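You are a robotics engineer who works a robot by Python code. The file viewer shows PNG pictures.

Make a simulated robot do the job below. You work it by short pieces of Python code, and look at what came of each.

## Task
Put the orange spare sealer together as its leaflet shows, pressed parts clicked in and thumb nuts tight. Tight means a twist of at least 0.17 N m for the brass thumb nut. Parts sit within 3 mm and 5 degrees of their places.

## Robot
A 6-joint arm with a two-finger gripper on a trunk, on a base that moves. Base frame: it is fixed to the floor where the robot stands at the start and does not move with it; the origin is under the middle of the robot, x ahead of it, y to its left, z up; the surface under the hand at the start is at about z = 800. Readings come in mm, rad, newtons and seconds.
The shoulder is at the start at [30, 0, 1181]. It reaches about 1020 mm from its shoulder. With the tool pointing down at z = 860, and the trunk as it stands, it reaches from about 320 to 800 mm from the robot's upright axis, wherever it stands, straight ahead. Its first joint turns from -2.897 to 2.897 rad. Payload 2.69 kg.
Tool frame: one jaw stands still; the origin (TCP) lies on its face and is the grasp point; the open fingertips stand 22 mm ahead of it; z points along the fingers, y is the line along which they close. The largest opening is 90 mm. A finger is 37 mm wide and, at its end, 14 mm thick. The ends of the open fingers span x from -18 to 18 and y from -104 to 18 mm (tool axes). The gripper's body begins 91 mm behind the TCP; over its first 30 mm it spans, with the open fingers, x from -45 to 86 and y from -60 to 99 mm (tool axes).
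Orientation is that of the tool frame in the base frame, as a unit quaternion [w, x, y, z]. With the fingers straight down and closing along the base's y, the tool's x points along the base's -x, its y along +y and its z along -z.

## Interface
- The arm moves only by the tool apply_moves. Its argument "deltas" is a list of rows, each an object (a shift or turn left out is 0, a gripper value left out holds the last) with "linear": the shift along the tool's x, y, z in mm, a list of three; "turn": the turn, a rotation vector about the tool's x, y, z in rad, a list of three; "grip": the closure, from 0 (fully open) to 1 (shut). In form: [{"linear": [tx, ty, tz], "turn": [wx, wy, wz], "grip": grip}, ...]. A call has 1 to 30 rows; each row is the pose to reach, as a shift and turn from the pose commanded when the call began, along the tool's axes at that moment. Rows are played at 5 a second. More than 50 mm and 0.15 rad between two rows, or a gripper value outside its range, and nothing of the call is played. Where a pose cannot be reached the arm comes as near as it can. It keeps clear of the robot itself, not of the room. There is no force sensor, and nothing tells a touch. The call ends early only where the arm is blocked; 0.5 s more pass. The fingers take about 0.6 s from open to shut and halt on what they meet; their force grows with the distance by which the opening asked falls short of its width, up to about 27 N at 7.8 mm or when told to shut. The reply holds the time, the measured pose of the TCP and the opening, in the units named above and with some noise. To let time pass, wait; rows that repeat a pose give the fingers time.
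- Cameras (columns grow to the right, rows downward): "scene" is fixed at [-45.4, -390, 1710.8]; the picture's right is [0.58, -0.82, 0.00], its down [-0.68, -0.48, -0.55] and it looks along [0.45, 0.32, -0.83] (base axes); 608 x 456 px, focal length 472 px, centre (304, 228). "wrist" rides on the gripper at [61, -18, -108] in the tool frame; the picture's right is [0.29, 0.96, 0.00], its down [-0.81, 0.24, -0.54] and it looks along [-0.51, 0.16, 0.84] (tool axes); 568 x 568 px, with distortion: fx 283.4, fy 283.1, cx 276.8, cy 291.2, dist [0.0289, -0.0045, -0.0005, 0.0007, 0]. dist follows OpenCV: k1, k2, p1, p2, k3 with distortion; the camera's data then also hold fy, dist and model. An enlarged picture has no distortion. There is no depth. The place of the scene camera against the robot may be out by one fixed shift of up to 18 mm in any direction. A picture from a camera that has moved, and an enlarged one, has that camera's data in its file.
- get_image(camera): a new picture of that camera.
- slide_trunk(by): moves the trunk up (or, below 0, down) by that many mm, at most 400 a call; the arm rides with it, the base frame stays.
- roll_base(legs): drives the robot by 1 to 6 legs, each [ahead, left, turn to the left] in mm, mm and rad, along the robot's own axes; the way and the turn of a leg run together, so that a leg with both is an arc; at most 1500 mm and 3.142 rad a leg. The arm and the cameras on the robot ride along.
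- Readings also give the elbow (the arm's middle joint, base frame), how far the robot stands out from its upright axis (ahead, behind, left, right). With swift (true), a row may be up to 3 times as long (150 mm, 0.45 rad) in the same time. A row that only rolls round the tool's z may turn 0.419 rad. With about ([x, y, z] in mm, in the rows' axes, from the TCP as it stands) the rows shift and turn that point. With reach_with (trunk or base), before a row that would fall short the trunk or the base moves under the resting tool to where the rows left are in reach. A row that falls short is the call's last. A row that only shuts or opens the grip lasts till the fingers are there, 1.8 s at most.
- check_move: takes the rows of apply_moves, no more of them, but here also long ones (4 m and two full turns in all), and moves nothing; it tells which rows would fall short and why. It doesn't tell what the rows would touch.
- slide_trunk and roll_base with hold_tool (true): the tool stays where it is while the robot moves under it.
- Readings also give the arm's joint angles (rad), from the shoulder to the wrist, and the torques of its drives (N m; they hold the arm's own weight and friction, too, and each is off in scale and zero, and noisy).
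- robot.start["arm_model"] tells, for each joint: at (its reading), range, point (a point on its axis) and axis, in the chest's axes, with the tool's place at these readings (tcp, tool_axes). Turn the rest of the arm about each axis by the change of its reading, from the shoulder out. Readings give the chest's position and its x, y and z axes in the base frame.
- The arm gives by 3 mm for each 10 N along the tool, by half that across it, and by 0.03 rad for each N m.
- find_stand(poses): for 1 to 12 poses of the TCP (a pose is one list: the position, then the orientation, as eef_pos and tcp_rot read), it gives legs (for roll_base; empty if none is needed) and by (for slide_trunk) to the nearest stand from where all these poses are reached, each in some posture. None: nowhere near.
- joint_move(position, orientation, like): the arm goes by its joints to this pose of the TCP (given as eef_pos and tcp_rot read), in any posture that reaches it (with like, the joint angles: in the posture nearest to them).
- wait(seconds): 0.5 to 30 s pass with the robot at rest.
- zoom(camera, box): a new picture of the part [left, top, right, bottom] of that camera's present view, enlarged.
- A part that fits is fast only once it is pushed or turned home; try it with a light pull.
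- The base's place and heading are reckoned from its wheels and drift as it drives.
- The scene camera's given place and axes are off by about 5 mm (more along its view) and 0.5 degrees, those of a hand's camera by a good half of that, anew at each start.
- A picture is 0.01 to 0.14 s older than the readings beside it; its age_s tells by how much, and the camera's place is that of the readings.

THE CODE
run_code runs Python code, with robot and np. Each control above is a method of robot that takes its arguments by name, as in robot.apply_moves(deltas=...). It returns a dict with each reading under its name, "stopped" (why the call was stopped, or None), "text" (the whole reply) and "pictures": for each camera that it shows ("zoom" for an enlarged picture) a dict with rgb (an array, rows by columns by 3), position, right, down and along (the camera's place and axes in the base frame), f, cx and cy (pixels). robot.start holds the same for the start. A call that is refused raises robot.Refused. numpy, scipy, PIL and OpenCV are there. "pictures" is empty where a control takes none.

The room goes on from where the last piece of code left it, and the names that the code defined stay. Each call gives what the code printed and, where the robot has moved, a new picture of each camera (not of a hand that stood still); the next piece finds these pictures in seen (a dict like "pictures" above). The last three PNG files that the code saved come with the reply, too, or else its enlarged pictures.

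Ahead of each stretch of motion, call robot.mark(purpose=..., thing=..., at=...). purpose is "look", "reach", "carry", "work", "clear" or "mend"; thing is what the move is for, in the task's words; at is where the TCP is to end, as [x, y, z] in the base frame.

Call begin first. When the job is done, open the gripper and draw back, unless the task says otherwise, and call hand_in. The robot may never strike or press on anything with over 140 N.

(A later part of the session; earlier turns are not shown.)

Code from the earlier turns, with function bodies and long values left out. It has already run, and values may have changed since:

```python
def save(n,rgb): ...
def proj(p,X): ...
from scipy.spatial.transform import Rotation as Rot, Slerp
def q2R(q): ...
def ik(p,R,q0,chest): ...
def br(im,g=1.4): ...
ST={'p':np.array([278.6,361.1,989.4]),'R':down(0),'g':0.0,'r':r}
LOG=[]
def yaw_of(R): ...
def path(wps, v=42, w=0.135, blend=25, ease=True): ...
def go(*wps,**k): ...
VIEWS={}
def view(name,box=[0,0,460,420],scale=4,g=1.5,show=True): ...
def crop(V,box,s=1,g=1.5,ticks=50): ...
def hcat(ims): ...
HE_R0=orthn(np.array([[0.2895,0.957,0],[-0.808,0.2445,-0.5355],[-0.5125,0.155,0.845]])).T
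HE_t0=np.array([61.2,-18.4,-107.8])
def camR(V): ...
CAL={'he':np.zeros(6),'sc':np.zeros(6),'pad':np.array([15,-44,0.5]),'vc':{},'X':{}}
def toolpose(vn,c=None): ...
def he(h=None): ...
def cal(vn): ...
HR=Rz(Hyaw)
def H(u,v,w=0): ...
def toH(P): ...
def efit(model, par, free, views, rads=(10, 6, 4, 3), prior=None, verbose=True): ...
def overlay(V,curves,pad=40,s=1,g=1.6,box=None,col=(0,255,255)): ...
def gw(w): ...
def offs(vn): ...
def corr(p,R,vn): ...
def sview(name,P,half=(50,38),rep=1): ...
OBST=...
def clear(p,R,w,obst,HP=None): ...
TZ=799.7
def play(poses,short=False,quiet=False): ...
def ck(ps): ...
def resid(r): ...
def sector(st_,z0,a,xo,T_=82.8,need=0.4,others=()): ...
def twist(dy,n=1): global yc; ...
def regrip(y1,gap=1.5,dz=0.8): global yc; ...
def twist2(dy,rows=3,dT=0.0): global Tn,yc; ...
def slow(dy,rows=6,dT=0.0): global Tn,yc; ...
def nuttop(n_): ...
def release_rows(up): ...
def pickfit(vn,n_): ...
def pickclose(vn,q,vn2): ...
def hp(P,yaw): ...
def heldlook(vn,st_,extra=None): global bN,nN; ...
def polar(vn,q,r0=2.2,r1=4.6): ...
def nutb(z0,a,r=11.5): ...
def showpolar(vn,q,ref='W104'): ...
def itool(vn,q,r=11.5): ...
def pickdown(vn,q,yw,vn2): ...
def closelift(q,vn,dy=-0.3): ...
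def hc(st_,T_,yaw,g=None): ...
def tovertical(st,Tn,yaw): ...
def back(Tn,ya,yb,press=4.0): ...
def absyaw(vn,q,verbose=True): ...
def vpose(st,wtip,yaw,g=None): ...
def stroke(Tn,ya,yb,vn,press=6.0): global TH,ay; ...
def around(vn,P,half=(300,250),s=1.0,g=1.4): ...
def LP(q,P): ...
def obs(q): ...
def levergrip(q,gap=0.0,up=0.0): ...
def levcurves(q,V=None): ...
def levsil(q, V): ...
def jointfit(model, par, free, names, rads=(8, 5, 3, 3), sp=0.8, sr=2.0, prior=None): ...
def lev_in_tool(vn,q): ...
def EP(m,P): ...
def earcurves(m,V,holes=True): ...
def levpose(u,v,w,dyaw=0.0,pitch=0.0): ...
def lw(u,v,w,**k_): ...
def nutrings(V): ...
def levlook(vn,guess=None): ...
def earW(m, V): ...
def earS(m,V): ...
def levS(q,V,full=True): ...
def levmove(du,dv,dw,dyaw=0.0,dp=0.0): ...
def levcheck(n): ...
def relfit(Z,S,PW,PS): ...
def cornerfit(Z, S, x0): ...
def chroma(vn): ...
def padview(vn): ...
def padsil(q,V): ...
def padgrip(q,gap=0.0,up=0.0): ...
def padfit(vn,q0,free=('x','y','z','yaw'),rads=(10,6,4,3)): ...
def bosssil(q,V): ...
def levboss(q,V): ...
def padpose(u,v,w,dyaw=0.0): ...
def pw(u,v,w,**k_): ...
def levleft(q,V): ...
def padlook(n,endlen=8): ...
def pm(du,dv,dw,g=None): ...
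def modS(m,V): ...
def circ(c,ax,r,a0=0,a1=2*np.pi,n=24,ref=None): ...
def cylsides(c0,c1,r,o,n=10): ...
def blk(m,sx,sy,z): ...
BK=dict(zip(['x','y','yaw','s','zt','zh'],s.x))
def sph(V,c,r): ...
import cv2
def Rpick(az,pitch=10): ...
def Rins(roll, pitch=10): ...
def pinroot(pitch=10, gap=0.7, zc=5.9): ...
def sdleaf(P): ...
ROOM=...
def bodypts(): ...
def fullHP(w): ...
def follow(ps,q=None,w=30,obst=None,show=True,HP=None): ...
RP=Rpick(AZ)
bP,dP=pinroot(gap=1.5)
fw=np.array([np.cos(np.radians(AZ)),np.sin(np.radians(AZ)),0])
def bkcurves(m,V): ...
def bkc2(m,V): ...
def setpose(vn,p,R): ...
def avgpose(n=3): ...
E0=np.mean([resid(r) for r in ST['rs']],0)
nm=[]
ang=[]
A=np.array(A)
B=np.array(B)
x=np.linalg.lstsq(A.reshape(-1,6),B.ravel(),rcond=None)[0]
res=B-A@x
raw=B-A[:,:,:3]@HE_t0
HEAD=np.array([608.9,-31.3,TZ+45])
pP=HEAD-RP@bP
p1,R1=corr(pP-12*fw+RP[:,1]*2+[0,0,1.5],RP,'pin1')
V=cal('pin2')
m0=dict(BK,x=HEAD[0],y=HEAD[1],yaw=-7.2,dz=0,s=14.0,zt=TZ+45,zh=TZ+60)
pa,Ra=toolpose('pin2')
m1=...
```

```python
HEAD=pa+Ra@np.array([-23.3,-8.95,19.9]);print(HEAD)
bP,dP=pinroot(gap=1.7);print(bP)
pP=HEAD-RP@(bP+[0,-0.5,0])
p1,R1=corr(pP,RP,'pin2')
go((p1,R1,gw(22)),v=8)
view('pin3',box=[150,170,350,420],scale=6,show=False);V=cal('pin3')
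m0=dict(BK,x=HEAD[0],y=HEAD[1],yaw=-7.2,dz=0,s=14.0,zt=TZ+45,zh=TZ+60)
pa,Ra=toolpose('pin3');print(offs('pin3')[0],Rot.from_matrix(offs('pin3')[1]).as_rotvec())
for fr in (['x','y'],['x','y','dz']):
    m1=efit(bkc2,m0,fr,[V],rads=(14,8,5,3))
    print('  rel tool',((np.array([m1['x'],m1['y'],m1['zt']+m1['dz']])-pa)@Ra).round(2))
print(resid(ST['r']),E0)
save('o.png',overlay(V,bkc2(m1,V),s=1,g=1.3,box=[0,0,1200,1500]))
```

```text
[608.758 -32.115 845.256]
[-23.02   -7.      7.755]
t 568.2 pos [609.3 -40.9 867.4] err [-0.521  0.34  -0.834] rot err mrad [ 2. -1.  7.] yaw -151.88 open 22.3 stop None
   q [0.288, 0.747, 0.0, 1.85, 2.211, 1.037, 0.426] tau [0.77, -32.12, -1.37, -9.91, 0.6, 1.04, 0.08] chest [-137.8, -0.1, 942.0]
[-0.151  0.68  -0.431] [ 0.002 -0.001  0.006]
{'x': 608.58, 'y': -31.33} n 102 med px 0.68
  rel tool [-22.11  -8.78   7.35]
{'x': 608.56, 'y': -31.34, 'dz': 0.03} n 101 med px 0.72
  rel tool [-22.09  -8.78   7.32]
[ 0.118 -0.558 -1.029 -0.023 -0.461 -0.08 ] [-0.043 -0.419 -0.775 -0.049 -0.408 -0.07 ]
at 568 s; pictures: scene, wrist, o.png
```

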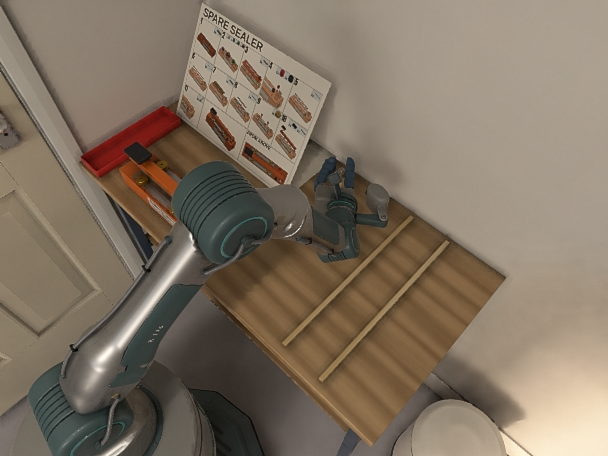

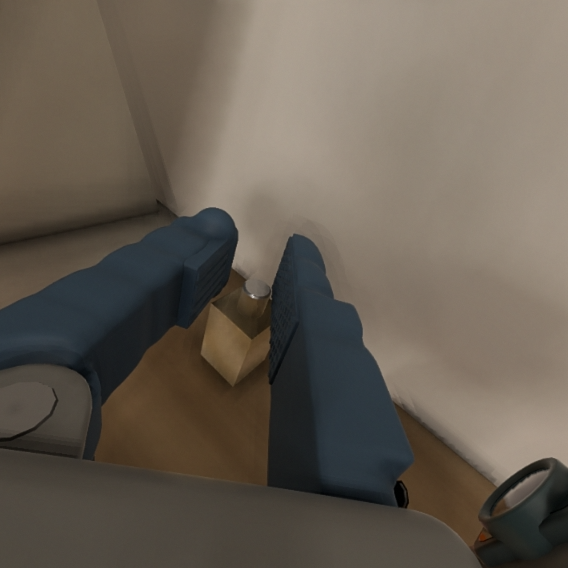

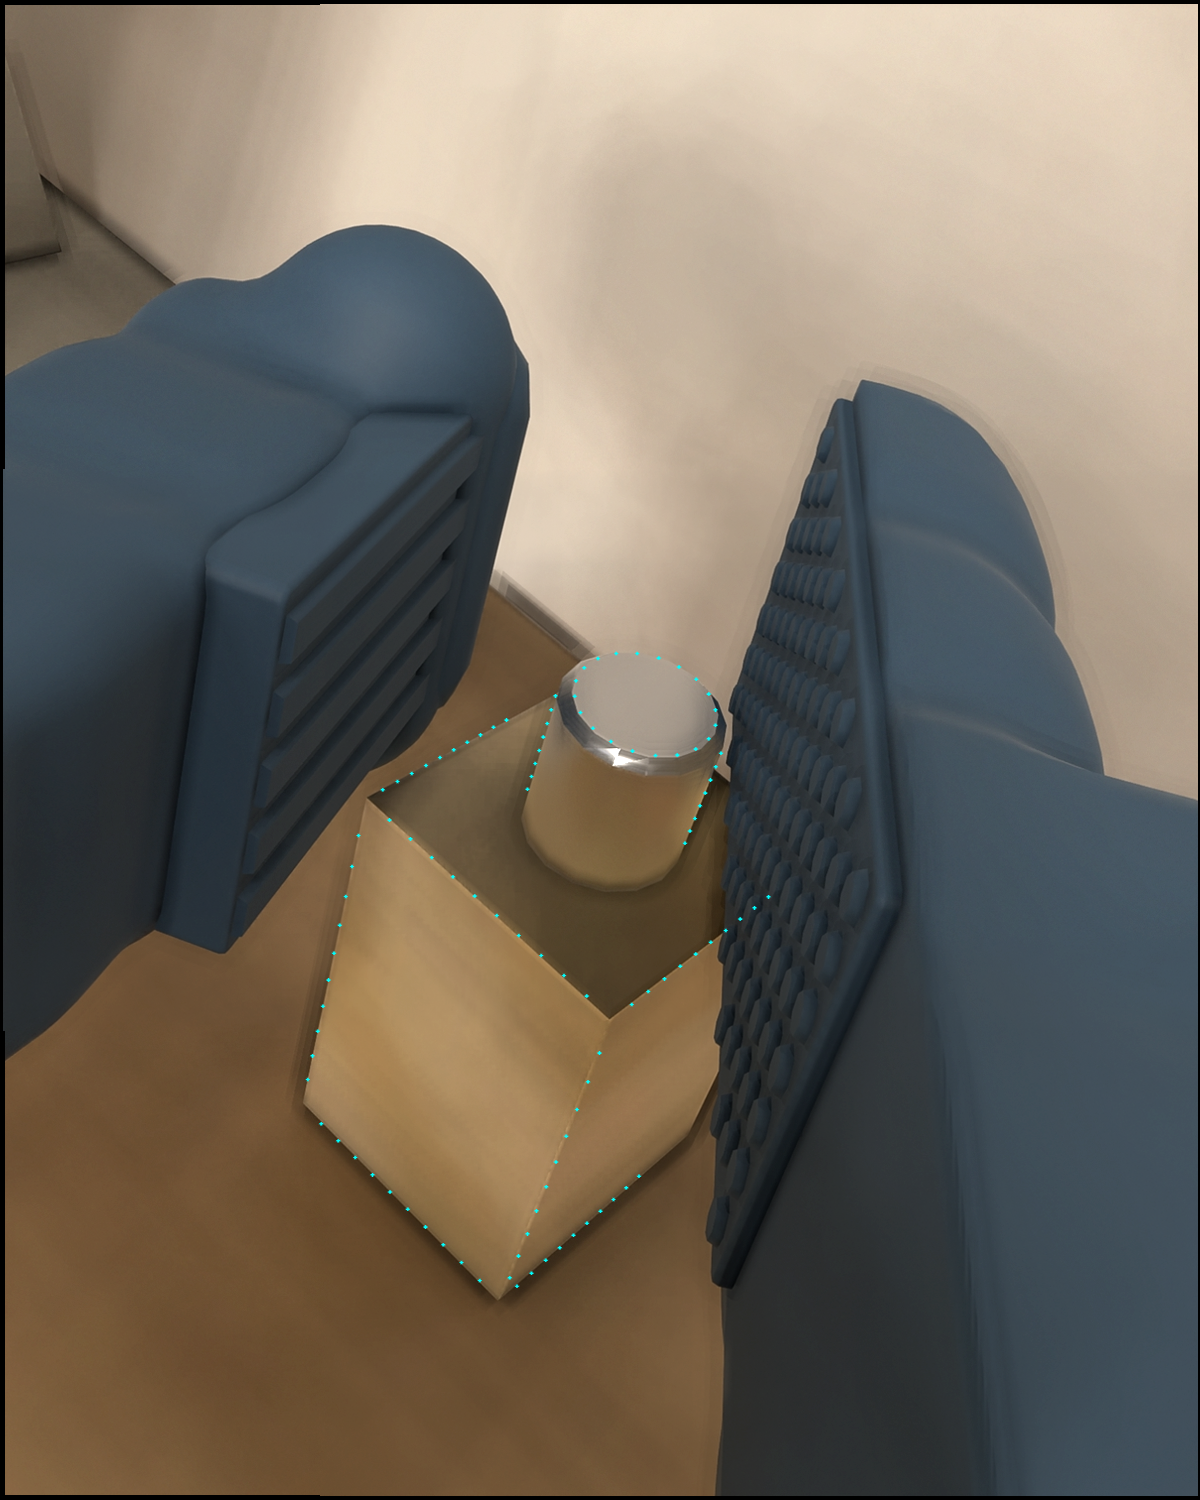

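```python
R=ST['R'];p=ST['p']+R@np.array([0.6,-1.6,-0.25])
robot.mark(purpose='reach',thing='hinge pin',at=[float(x) for x in p])
play([(p,R,gw(18)),(p,R,gw(14)),(p,R,gw(10)),(p,R,gw(5))])
view('pin4',box=[150,170,350,420],scale=6,show=False);V=cal('pin4')
pa,Ra=toolpose('pin4');print(offs('pin4')[0],Rot.from_matrix(offs('pin4')[1]).as_rotvec())
def bkc3(m,V):
    cs=bkc2(m,V);return [cs[i] for i in (2,3,4,5,7,8,9)]
for fr in (['x','y'],['x','y','dz']):
    m1=efit(bkc3,m0,fr,[V],rads=(14,8,5,3))
    print('  rel tool',((np.array([m1['x'],m1['y'],m1['zt']+m1['dz']])-pa)@Ra).round(2))
print(resid(ST['r']),E0)
save('o.png',overlay(V,bkc2(m1,V),s=1,g=1.3,box=[0,0,1200,1500]))
```

```text
t 569.4 pos [608.3 -39.4 870.6] err [-0.649  0.485  1.743] rot err mrad [ 4. -1.  8.] yaw -151.79 open 12.0 stop None
   q [0.284, 0.744, 0.0, 1.855, 2.213, 1.035, 0.428] tau [0.21, -31.56, -1.3, -10.08, 0.65, 1.1, 0.02] chest [-137.8, -0.1, 942.0]
[-0.44   0.502  1.217] [0.004 0.002 0.007]
{'x': 609.03, 'y': -31.46} n 63 med px 1.08
  rel tool [-24.23  -6.82   8.57]
{'x': 608.41, 'y': -31.66, 'dz': 1.21} n 67 med px 0.95
  rel tool [-23.14  -6.93   7.73]
[-0.443 -0.083 -1.21   0.03  -0.4   -0.14 ] [-0.043 -0.419 -0.775 -0.049 -0.408 -0.07 ]
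at 569 s; pictures: scene, wrist, o.png
```

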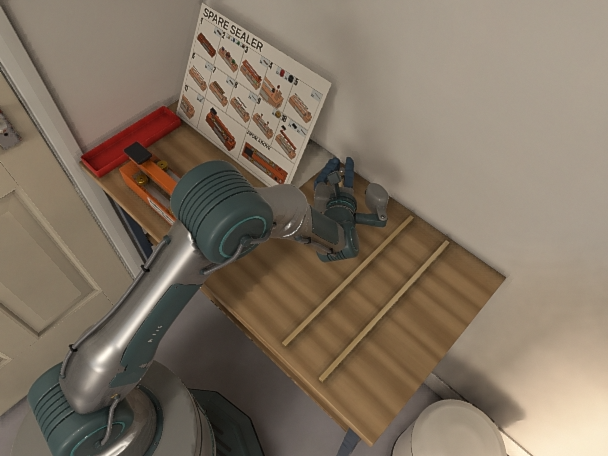

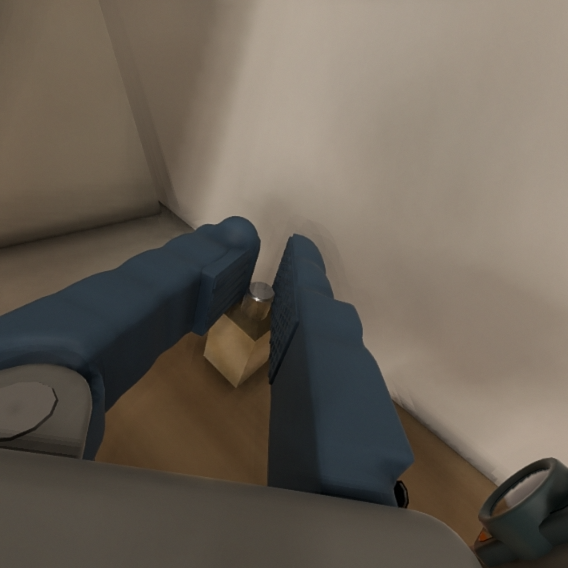

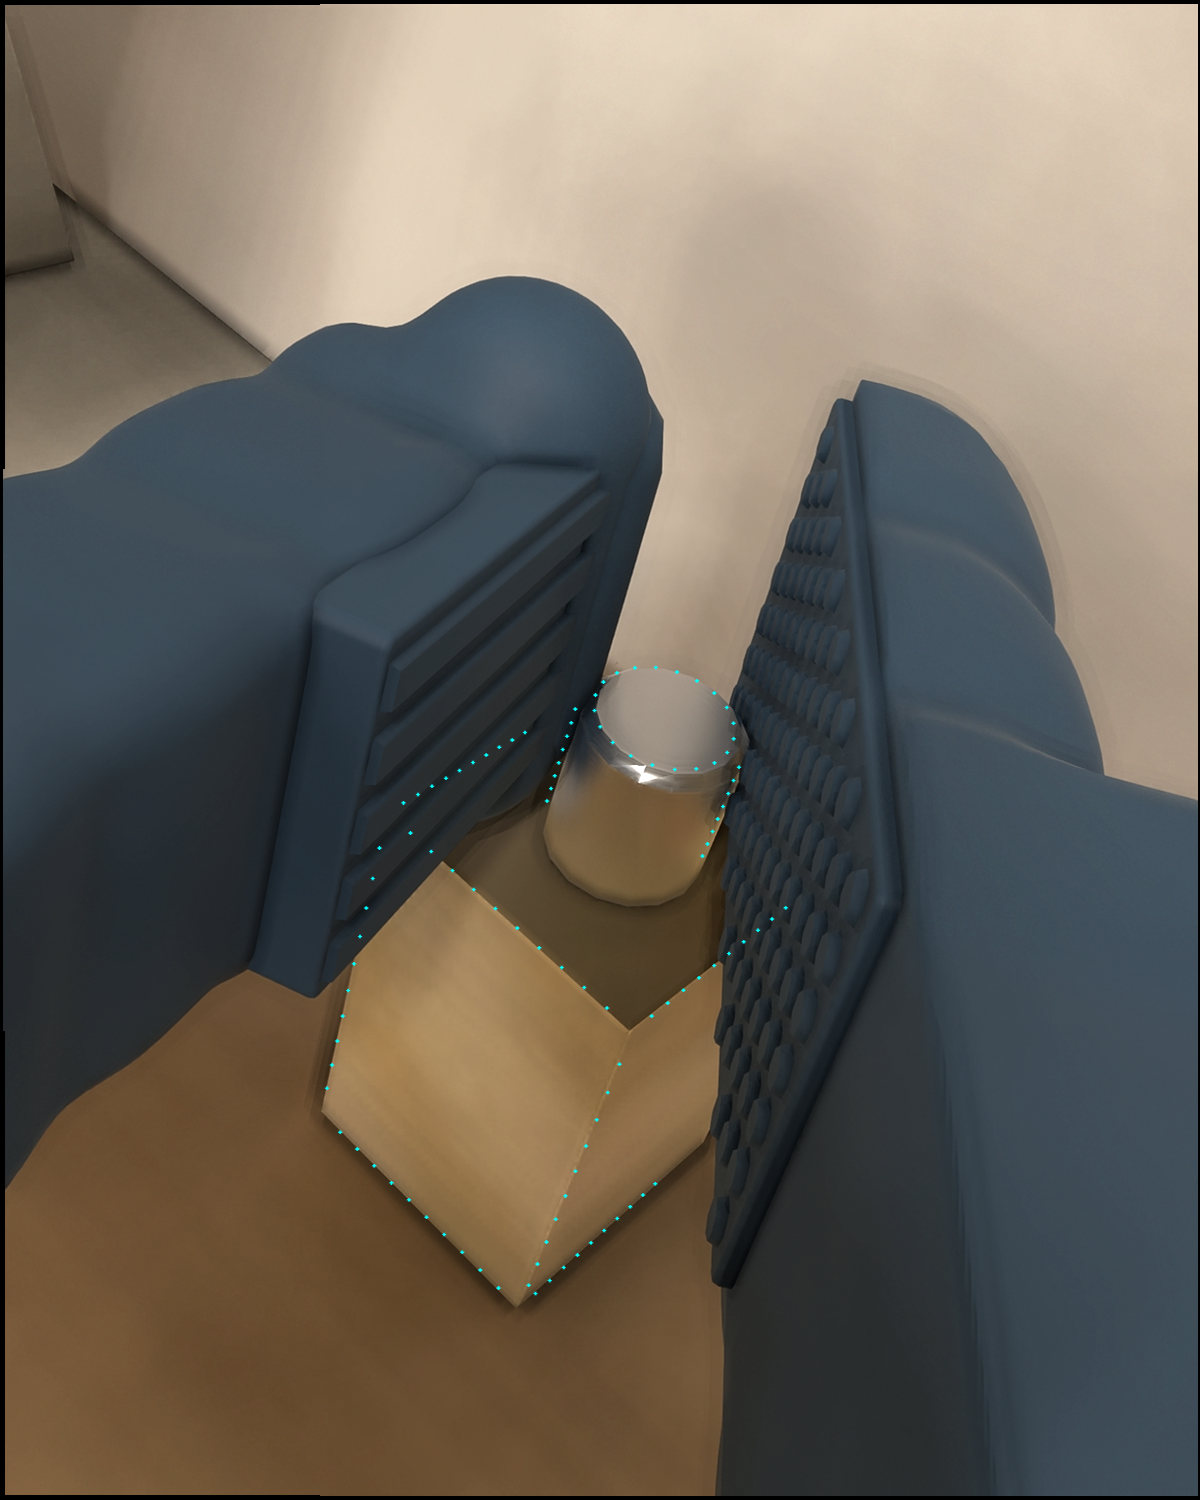

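```python
PICK=(pa.copy(),Ra.copy())
p=ST['p']+[0,0,56]
robot.mark(purpose='carry',thing='hinge pin',at=[float(x) for x in p])
go((p,None,None),v=9)
view('pin5',box=[150,170,350,440],scale=6,show=False);V=cal('pin5')
pa,Ra=toolpose('pin5');print(offs('pin5')[0],Rot.from_matrix(offs('pin5')[1]).as_rotvec())
S=sview('s_pin5',HEAD+[0,0,30],half=(40,40),rep=2)
save('o.png',hcat([crop(V,[200,400,1000,1600],1,1.3),crop(S,[0,0,480,480],2,1.3)]))
```

```text
t 571.3 pos [608.8 -40.2 925. ] err [-0.149 -0.315  0.143] rot err mrad [3. 3. 5.] yaw -151.97 open 12.0 stop None
   q [0.286, 0.639, 0.0, 1.857, 2.159, 0.974, 0.529] tau [0.99, -30.75, -1.89, -10.72, 0.59, 0.93, 0.13] chest [-138.0, -0.1, 942.0]
[-0.105 -0.263 -0.28 ] [0.004 0.002 0.006]
at 571 s; pictures: scene, wrist, o.png
```

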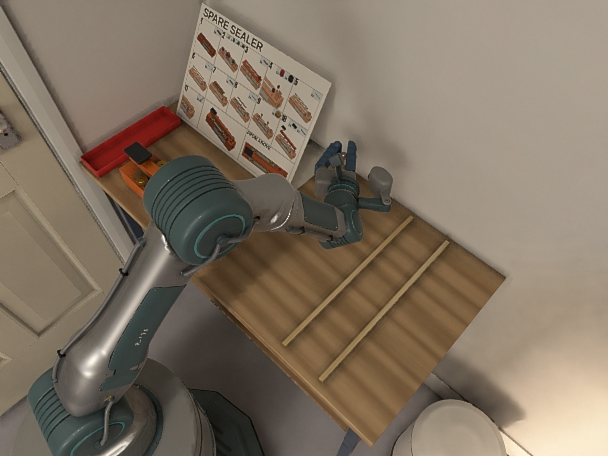

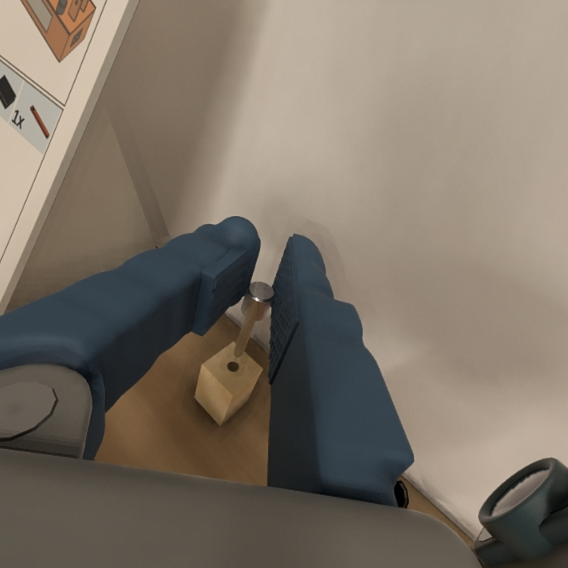

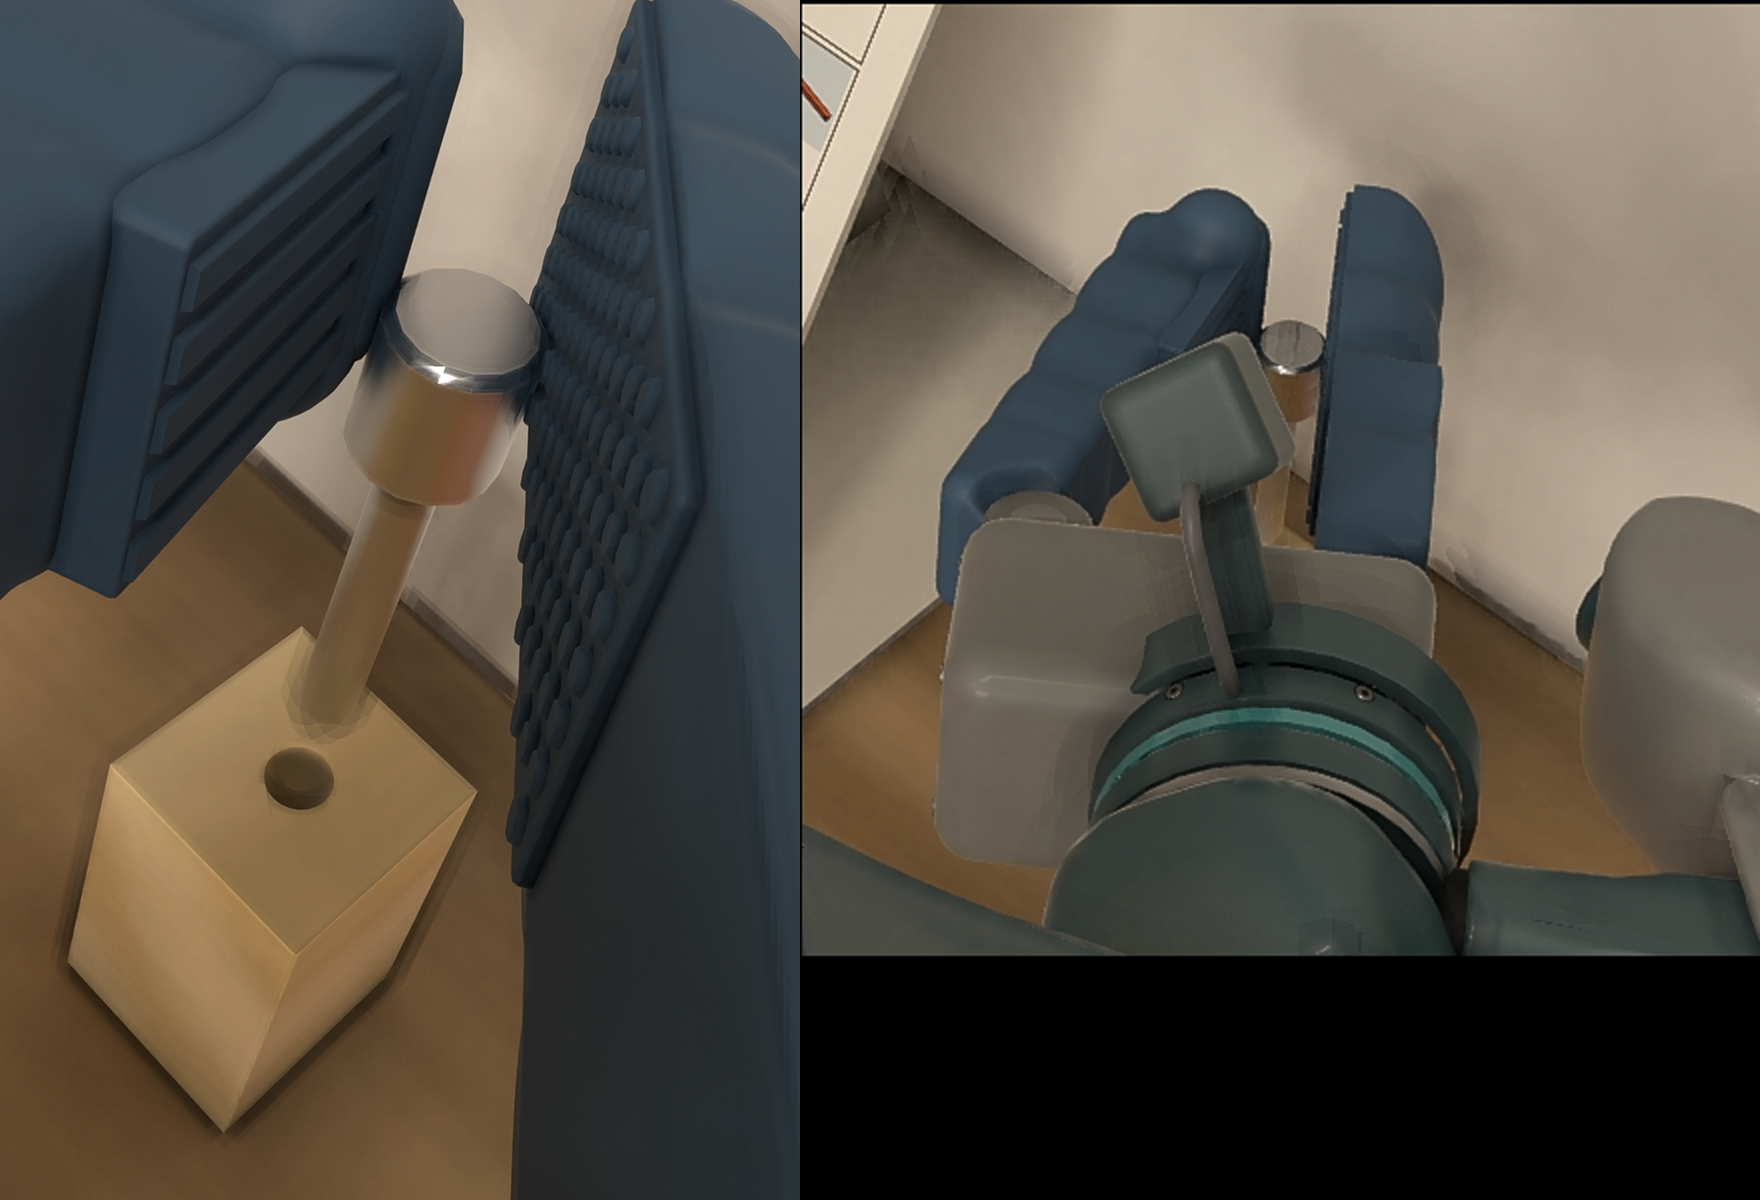

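```python
def tview(vn):
    V=dict(VIEWS[vn]);t,Rh=he(None);V['position']=t;V['right'],V['down'],V['along']=Rh.T;return V
def pinaxis(m):
    a=np.radians(m['pit']);l=np.radians(m['lat']);return np.array([m['bx'],m['by'],m['bz']]),np.array([-np.cos(a)*np.cos(l),np.sin(l),np.sin(a)*np.cos(l)])
def pincurves(m,V,tip=False,smax=None):
    b,d=pinaxis(m);o=np.array(V['position']);ref=o-b;smax=m['L']-6 if smax is None else smax
    out=[circ(b-d*15,d,m['rt'],n=24,ref=ref),circ(b,d,6.9,-1.3,1.3,n=14,ref=ref)]+cylsides(b-d*6,b-d*1,6.95,o,5)
    if smax>10: out+=cylsides(b+d*8,b+d*smax,m['rs'],o,14)
    if tip: out+=[circ(b+d*(m['L']-m['lt']),d,m['rs'],-1.5,1.5,n=10,ref=ref),circ(b+d*m['L'],d,m['rtip'],-1.5,1.5,n=8,ref=ref)]
    return out
T=tview('pin5')
PM=dict(bx=-23.2,by=-6.9,bz=7.8,pit=10,lat=0,L=43,rt=5.8,rs=3.0,lt=3,rtip=1.5)
PM1=efit(pincurves,PM,['bx','by','bz','lat','rt','rs'],[T],rads=(8,5,3))
PM2=efit(pincurves,PM,['bx','by','bz','lat','pit','rt'],[T],rads=(8,5,3))
V=cal('pin5')
def bkc4(m,V):
    zt=m['zt'];E=lambda a,b,n=10: np.linspace(a+(b-a)*.1,a+(b-a)*.9,n)
    out=[E(blk(m,-1,1,zt),blk(m,-1,-1,zt)),E(blk(m,-1,1,zt),blk(m,-1,1,TZ)),E(blk(m,-1,1,TZ),blk(m,-1,-1,TZ)),E(blk(m,-1,-1,TZ),blk(m,1,-1,TZ)),E(blk(m,-1,-1,zt),blk(m,1,-1,zt)),E(blk(m,-1,1,zt),blk(m,1,1,zt)),E(blk(m,1,-1,zt),blk(m,1,0,zt)),circ([m['x'],m['y'],zt],[0,0,1],m['hr'])]
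    return [c+[0,0,m['dz']] for c in out]
m1=efit(bkc4,dict(m0,hr=3.5),['x','y','yaw','dz','hr'],[V],rads=(14,8,5,3))
im=crop(T,[440,1020,640,1220],4,1.2).astype(float);im=np.clip((im-im.mean((0,1)))*3+128,0,255).astype(np.uint8)
save('o.png',hcat([overlay(T,pincurves(PM1,T,True),s=2,g=1.3),im]))
```

```text
{'bx': -23.29, 'by': -6.62, 'bz': 7.63, 'lat': -0.76, 'rt': 6.03, 'rs': 3.01} n 67 med px 0.28
{'bx': -23.59, 'by': -6.58, 'bz': 7.93, 'lat': -0.83, 'pit': 9.44, 'rt': 6.1} n 67 med px 0.33
{'x': 608.98, 'y': -32.28, 'yaw': -7.96, 'dz': 0.27, 'hr': 3.75} n 94 med px 0.12
at 571 s; pictures: o.png
```

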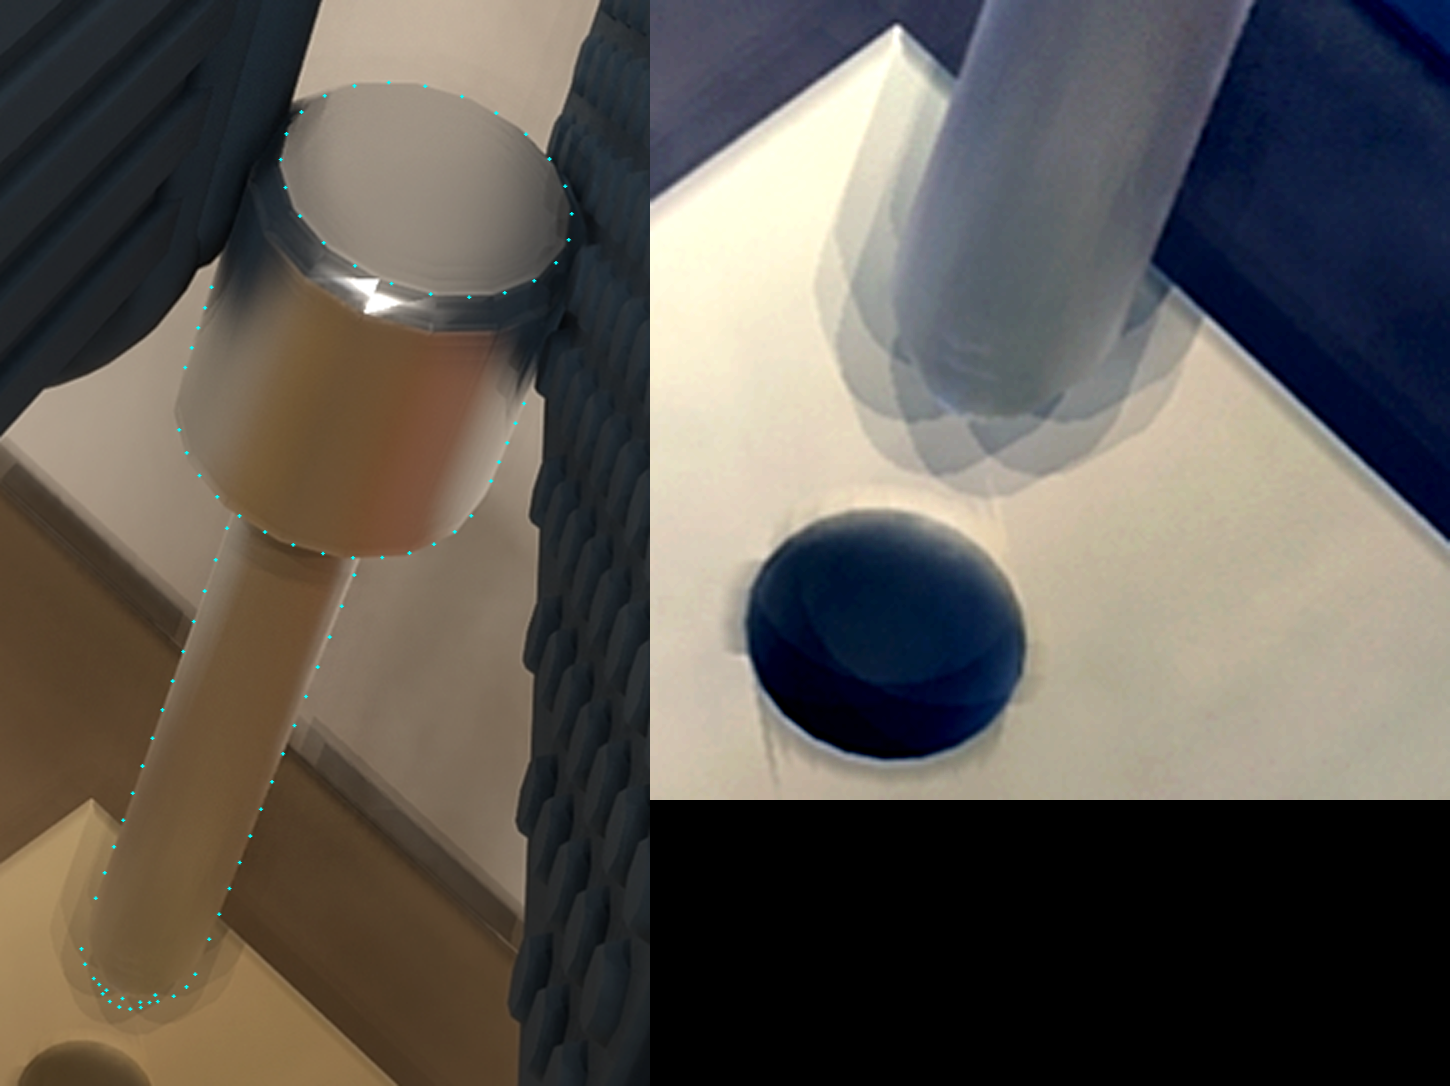

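```python
xs=np.array([l[3]['robot x, y, heading'] for l in LOG if 'robot x, y, heading' in l[3]]);print(np.unique((xs[:,:2]/20).round()*20,axis=0))
PM=dict(PM1,L=42,lt=5,rtip=1.6)
def insR(m,roll):
    b,d=pinaxis(m);f=np.array([0,0,1.]);f=f-d*(f@d);f/=np.linalg.norm(f)
    r=np.radians(roll);dv=HR@[0,1.,0];fv=HR@[-np.sin(r),0,-np.cos(r)]
    return np.stack([dv,fv,np.cross(dv,fv)],1)@np.stack([d,f,np.cross(d,f)],1).T
def inspose(m,vroot,roll=35,u=135.4,w=92.45):
    R=insR(m,roll);return H(u,vroot,w)-R@pinaxis(m)[0],R
CH=np.array(ST['r']['chest position'])
O2={k:v for k,v in OBST.items() if k not in('earN',)}
for roll in (25,30,35,40,45):
  print('roll',roll,'clear',min(clear(toH(inspose(PM,v,roll)[0]),HR.T@insR(PM,roll),12,O2) for v in np.arange(-72,-17,3.)),'release',clear(toH(inspose(PM,-18.1,roll)[0]),HR.T@insR(PM,roll),22,OBST))
  for dx in (0,-60,-100):
    print('   ',dx,[ik(*inspose(PM,v,roll),[0,0,0,2.3,1,0.7,-0.6],CH+[dx,0,0])[0][[0,1,3,4,5,6]].round(2).tolist() for v in (-72,-18)])
```

```text
[[-140.    0.]]
roll 25 clear (2.2831604172267133, 'knob') release (2.3023150331105167, 'knob')
    0 [[-0.09, -0.17, 2.54, 0.69, 0.61, -0.29], [-0.05, -0.04, 2.41, 0.7, 0.62, -0.33]]
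    -60 [[-0.07, -0.02, 2.39, 0.7, 0.62, -0.31], [-0.04, 0.1, 2.25, 0.68, 0.65, -0.32]]
    -100 [[-0.06, 0.07, 2.29, 0.68, 0.63, -0.3], [-0.04, 0.18, 2.14, 0.66, 0.67, -0.29]]
roll 30 clear (3.3038413770432893, 'knob') release (1.8548935677571787, 'housing')
    0 [[-0.02, -0.16, 2.56, 0.86, 0.65, -0.49], [0.01, -0.03, 2.43, 0.85, 0.66, -0.51]]
    -60 [[-0.01, -0.01, 2.41, 0.86, 0.65, -0.49], [0.01, 0.1, 2.27, 0.83, 0.68, -0.48]]
    -100 [[-0.01, 0.08, 2.31, 0.84, 0.67, -0.47], [0.01, 0.19, 2.16, 0.81, 0.7, -0.44]]
roll 35 clear (4.160824478613976, 'knob') release (0.20073172248435434, 'housing')
    0 [[0.05, -0.14, 2.58, 1.0, 0.71, -0.66], [0.07, -0.01, 2.45, 0.99, 0.72, -0.66]]
    -60 [[0.04, 0.0, 2.43, 0.99, 0.71, -0.64], [0.06, 0.12, 2.29, 0.96, 0.73, -0.62]]
    -100 [[0.04, 0.09, 2.32, 0.98, 0.71, -0.62], [0.05, 0.2, 2.17, 0.94, 0.74, -0.58]]
roll 40 clear (3.286310504834006, 'housing') release (-1.3084827384155453, 'housing')
    0 [[0.12, -0.11, 2.6, 1.11, 0.78, -0.8], [0.12, 0.02, 2.46, 1.1, 0.78, -0.79]]
    -60 [[0.1, 0.03, 2.45, 1.11, 0.77, -0.78], [0.1, 0.14, 2.3, 1.08, 0.79, -0.74]]
    -100 [[0.08, 0.11, 2.34, 1.09, 0.78, -0.75], [0.09, 0.22, 2.19, 1.05, 0.8, -0.7]]
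roll 45 clear (1.6679583041694315, 'housing') release (-2.6610882849205906, 'housing')
    0 [[0.18, -0.07, 2.61, 1.19, 0.86, -0.93], [0.17, 0.05, 2.48, 1.19, 0.86, -0.91]]
    -60 [[0.15, 0.06, 2.46, 1.2, 0.84, -0.9], [0.14, 0.17, 2.32, 1.17, 0.86, -0.85]]
    -100 [[0.13, 0.14, 2.36, 1.19, 0.84, -0.86], [0.13, 0.25, 2.2, 1.15, 0.86, -0.8]]
at 571 s; pictures: none, as the robot has not moved
```

```python
Q=np.array([[-520,0,0],[-480,200,0],[-480,-200,0]],float);cand=[]
for k,V_ in VIEWS.items():
    if V_.get('cam')!='wrist': continue
    uv=proj(V_,Q);z=(Q-V_['position'])@V_['along'];h,w=V_['rgb'].shape[:2]
    ok=(z>0)&(uv[:,0]>0)&(uv[:,0]<w)&(uv[:,1]>0)&(uv[:,1]<h)
    if ok.all(): cand.append((k,(w,h),np.round(V_['position']).tolist(),round(yaw_of(camR(V_)@HE_R0.T))))
print(len(cand),cand[:60])
ims=[]
for k in [cand[i][0] for i in np.linspace(0,len(cand)-1,6).astype(int)]:
    V_=VIEWS[k];im=br(V_['rgb'],1.3).copy()
    for q in proj(V_,Q): cv2.circle(im,tuple(int(x) for x in q),14,(0,255,255),3)
    ims.append(cv2.resize(im,(580,540)))
save('o.png',np.vstack([np.hstack(ims[:3]),np.hstack(ims[3:])]))
```

```text
41 [('W4', (1500, 1500), [360.0, 104.0, 1012.0], 172), ('W4b', (1704, 1200), [360.0, 104.0, 1012.0], 172), ('W8', (1404, 1080), [419.0, 1.0, 1004.0], 113), ('W9', (1080, 1080), [363.0, 133.0, 1009.0], 172), ('W15', (1524, 900), [461.0, 219.0, 1008.0], 120), ('W16', (1360, 1080), [377.0, 231.0, 1007.0], 172), ('W17', (1080, 1080), [363.0, 128.0, 989.0], 172), ('W18', (1704, 1200), [562.0, -329.0, 987.0], 82), ('W76', (1360, 1680), [271.0, -256.0, 942.0], 115), ('W77', (1360, 1680), [273.0, -258.0, 928.0], 115), ('W78', (1360, 1680), [273.0, -257.0, 928.0], 115), ('W102', (1520, 1520), [316.0, 254.0, 1004.0], -148), ('W105', (1520, 1600), [337.0, 228.0, 1020.0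], -165), ('W106', (1520, 1600), [318.0, 247.0, 1015.0], -142), ('W107', (1520, 1600), [343.0, 216.0, 1018.0], -177), ('W108', (1520, 1600), [320.0, 247.0, 1013.0], -142), ('W109', (1520, 1600), [317.0, 247.0, 1014.0], -142), ('W124', (1680, 1720), [413.0, 182.0, 1016.0], 134), ('W128', (1680, 1720), [405.0, 163.0, 1014.0], 135), ('W129', (1680, 1720), [406.0, 165.0, 1007.0], 135), ('W130', (1680, 1720), [405.0, 164.0, 1003.0], 135), ('W132', (1520, 1600), [396.0, 216.0, 1020.0], -168), ('W133', (1520, 1600), [378.0, 237.0, 1016.0], -145), ('W134', (1520, 1600), [380.0, 235.0, 1015.0], -146), ('W135', (1520, 1600), [381.0, 237.0, 1013.0], -145), ('W136', (1520, 1600), [378.0, 238.0, 1013.0], -145), ('W200', (1520, 1600), [394.0, 131.0, 995.0], 96), ('W206', (1680, 1720), [424.0, 315.0, 1015.0], 160), ('W207', (1680, 1720), [424.0, 316.0, 1005.0], 160), ('W208', (1520, 1600), [424.0, 317.0, 1003.0], 160), ('W210', (1520, 1600), [405.0, 346.0, 1020.0], -158), ('W211', (1520, 1600), [385.0, 363.0, 1014.0], -135), ('W212', (1520, 1600), [385.0, 362.0, 1014.0], -135), ('W213', (1520, 1600), [385.0, 362.0, 1014.0], -135), ('W214', (1520, 1600), [385.0, 363.0, 1013.0], -135), ('W215', (1520, 1600), [435.0, 308.0, 994.0], 144), ('W224', (1520, 1600), [346.0, 356.0, 1020.0], -154), ('W225', (1520, 1600), [322.0, 371.0, 1016.0], -131), ('W226', (1520, 1600), [324.0, 372.0, 1016.0], -131), ('W227', (1520, 1600), [323.0, 372.0, 1013.0], -131), ('W228', (1520, 1600), [323.0, 372.0, 1014.0], -131)]
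at 571 s; pictures: o.png
```

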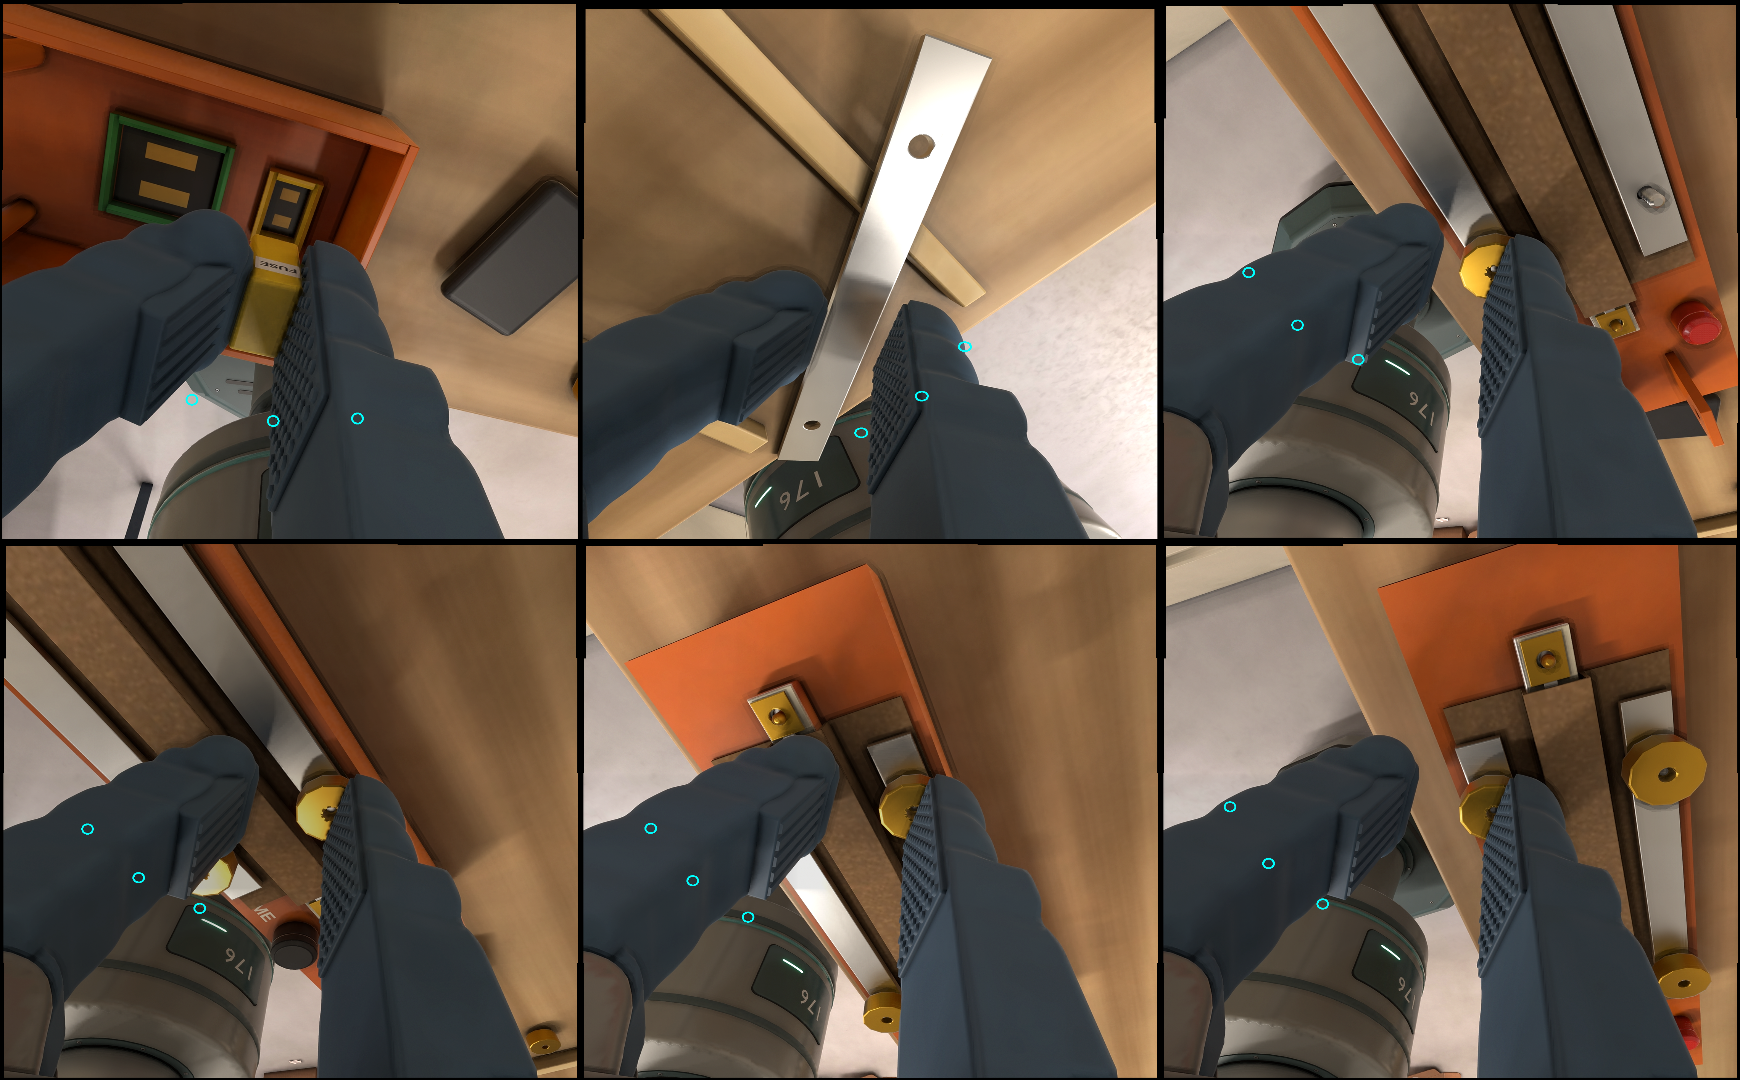

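```python
print([clear(toH(ST['p']+[dx,0,0]),HR.T@ST['R'],12,ROOM,fullHP(12)) for dx in (0,-35,-70)])
robot.mark(purpose='carry',thing='hinge pin',at=[float(x) for x in ST['p']+[-70,0,0]])
old=ST['r'];r=robot.roll_base(legs=[[-70,0,0]]);print(r['text'])
```

```text
[(27.950537005014496, 'wall'), (39.80535279757743, 'leaf'), (49.92666933968794, 'leaf')]
time_s: 572.4
eef_pos: [540.3, -39.9, 921.5]
tcp_rot: [-0.155, 0.743, 0.187, 0.624]
opening: 12.0
joint angles: [0.284, 0.644, 0.0, 1.852, 2.157, 0.974, 0.529]
joint torques: [1.21, -32.82, -1.32, -10.95, 0.78, 1.09, 0.05]
elbow: [81.5, -75.9, 1240.8]
trunk travel left (down, up): [-10.0, 530.0]
robot x, y, heading: [-212.3, 0.0, 0.002]
stands out: [780.0, 270.0, 270.0, 270.0]
chest position: [-206.7, -1.5, 940.3]
chest axes: [[1.0, 0.0013, -0.0042], [-0.0013, 1.0, 0.0007], [0.0042, -0.0007, 1.0]]
at 572 s; pictures: scene, wrist
```

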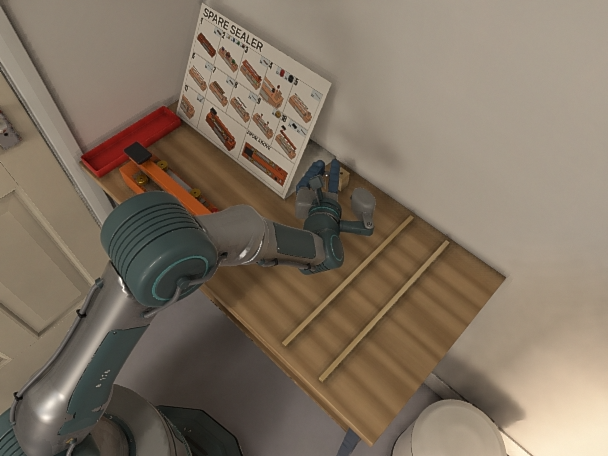

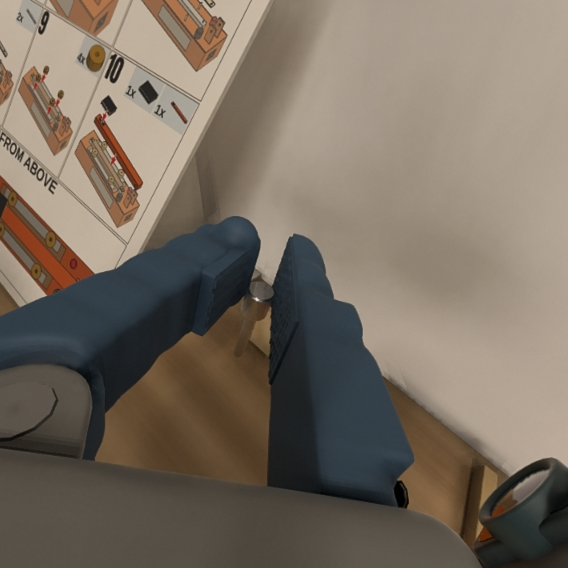

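```python
ST['p']=ST['p']+[-69,0,-1.5];ST['r']=r
ROLL=31
def pinHP(w=12):
    P,rr=fullHP(w);b,d=pinaxis(PM);s=np.arange(0,41,4.)
    return np.vstack([P,b+s[:,None]*d]),np.r_[rr,[3]*len(s)]
bb=pinaxis(PM)[0];pI,RI=inspose(PM,-72.5,ROLL);R0=ST['R'];sl=Slerp([0,1],Rot.from_matrix([R0,RI]));print(Rot.from_matrix(R0.T@RI).magnitude())
wp=lambda P,t:(P-sl(t).as_matrix()@bb,sl(t).as_matrix(),None)
ps=path([wp(H(225,30,135),0.62),wp(H(180,-78,118),0.94),wp(H(140,-82,95),1.0),(pI,RI,None)],blend=45)
print(len(ps));follow(ps,w=12,HP=pinHP());ck(ps)
```

```text
2.3502690636610213
20
[236. 252. 125.] [0.28 0.64 1.86 2.14 0.98 0.49] dq 0.04 e 0.0 51.6 leaf
[235. 232. 127.] [0.3  0.62 1.9  2.07 1.02 0.42] dq 0.08 e 0.0 59.1 table
[233. 210. 130.] [0.32 0.59 1.93 1.98 1.05 0.35] dq 0.09 e 0.0 62.0 table
[231. 189. 133.] [0.34 0.56 1.95 1.89 1.08 0.28] dq 0.09 e 0.0 65.5 table
[229. 167. 135.] [0.36 0.53 1.98 1.8  1.1  0.21] dq 0.09 e 0.0 69.7 table
[227. 145. 138.] [0.37 0.5  2.   1.71 1.11 0.14] dq 0.09 e 0.0 74.4 table
[226. 123. 140.] [0.39 0.46 2.03 1.62 1.12 0.07] dq 0.09 e 0.0 79.6 table
[224. 102. 143.] [0.39 0.42 2.05 1.54 1.13 0.01] dq 0.09 e 0.0 77.6 earF
[222.  80. 145.] [ 0.4   0.38  2.08  1.46  1.13 -0.06] dq 0.08 e 0.0 66.3 earF
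[220.  58. 148.] [ 0.4   0.33  2.1   1.37  1.12 -0.12] dq 0.08 e 0.0 62.2 earF
[218.  37. 149.] [ 0.4   0.29  2.13  1.3   1.11 -0.17] dq 0.08 e 0.0 61.1 earF
[214.  15. 149.] [ 0.38  0.24  2.16  1.22  1.09 -0.23] dq 0.07 e 0.0 55.8 earF
[209.  -5. 147.] [ 0.37  0.19  2.19  1.16  1.07 -0.29] dq 0.07 e 0.0 49.4 earN
[202. -25. 144.] [ 0.34  0.15  2.23  1.1   1.03 -0.35] dq 0.06 e 0.0 44.4 earN
[195. -45. 139.] [ 0.3   0.1   2.27  1.04  0.99 -0.41] dq 0.06 e 0.0 40.1 earN
[188. -65. 134.] [ 0.26  0.05  2.31  0.99  0.94 -0.45] dq 0.06 e 0.0 38.7 earN
[181. -85. 130.] [ 0.22 -0.    2.35  0.93  0.88 -0.48] dq 0.06 e 0.0 44.5 earN
[ 167. -101.  121.] [ 0.14 -0.04  2.39  0.88  0.8  -0.5 ] dq 0.08 e 0.0 31.9 earN
[ 138. -106.  102.] [ 0.01 -0.02  2.41  0.87  0.68 -0.51] dq 0.13 e 0.0 20.6 earN
[132. -97.  99.] [-0.01  0.    2.39  0.88  0.67 -0.51] dq 0.03 e 0.0 11.8 earN
20 every row is in reach
at 572 s; pictures: scene, wrist
```

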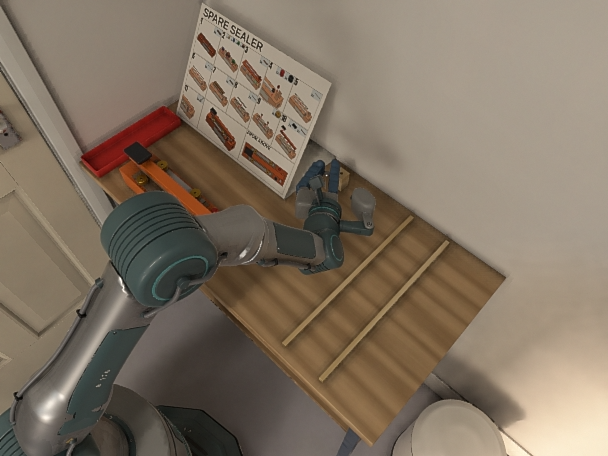

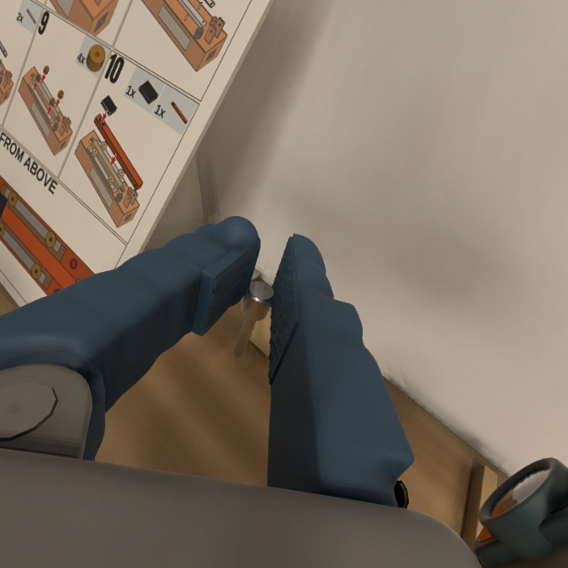

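```python
pI,RI=inspose(PM,-74.5,ROLL)
ps=path([wp(H(222,30,132),0.60),wp(H(178,-80,114),0.92),wp(H(140,-86,94),0.995),(pI,RI,None)],blend=40,v=27)
print(len(ps),follow(ps,w=12,HP=pinHP(),show=False)[1])
if ck(ps):
    robot.mark(purpose='carry',thing='hinge pin',at=[float(x) for x in pI])
    play(ps)
    view('ins1',box=[90,200,400,500],scale=5)
```

```text
20 (13.799999999999944, 'earN')
20 every row is in reach
t 577.4 pos [198.2 110.7 897.4] err [-1.745 -2.267 -0.287] rot err mrad [9. 1. 8.] yaw -6.54 open 12.0 stop None
   q [0.017, -0.005, 0.0, 2.402, 0.887, 0.688, -0.541] tau [0.56, -11.74, -1.71, -10.83, 0.65, 0.15, 0.08] chest [-209.0, -0.4, 940.6]
at 577 s; pictures: scene, wrist, ins1.png
```

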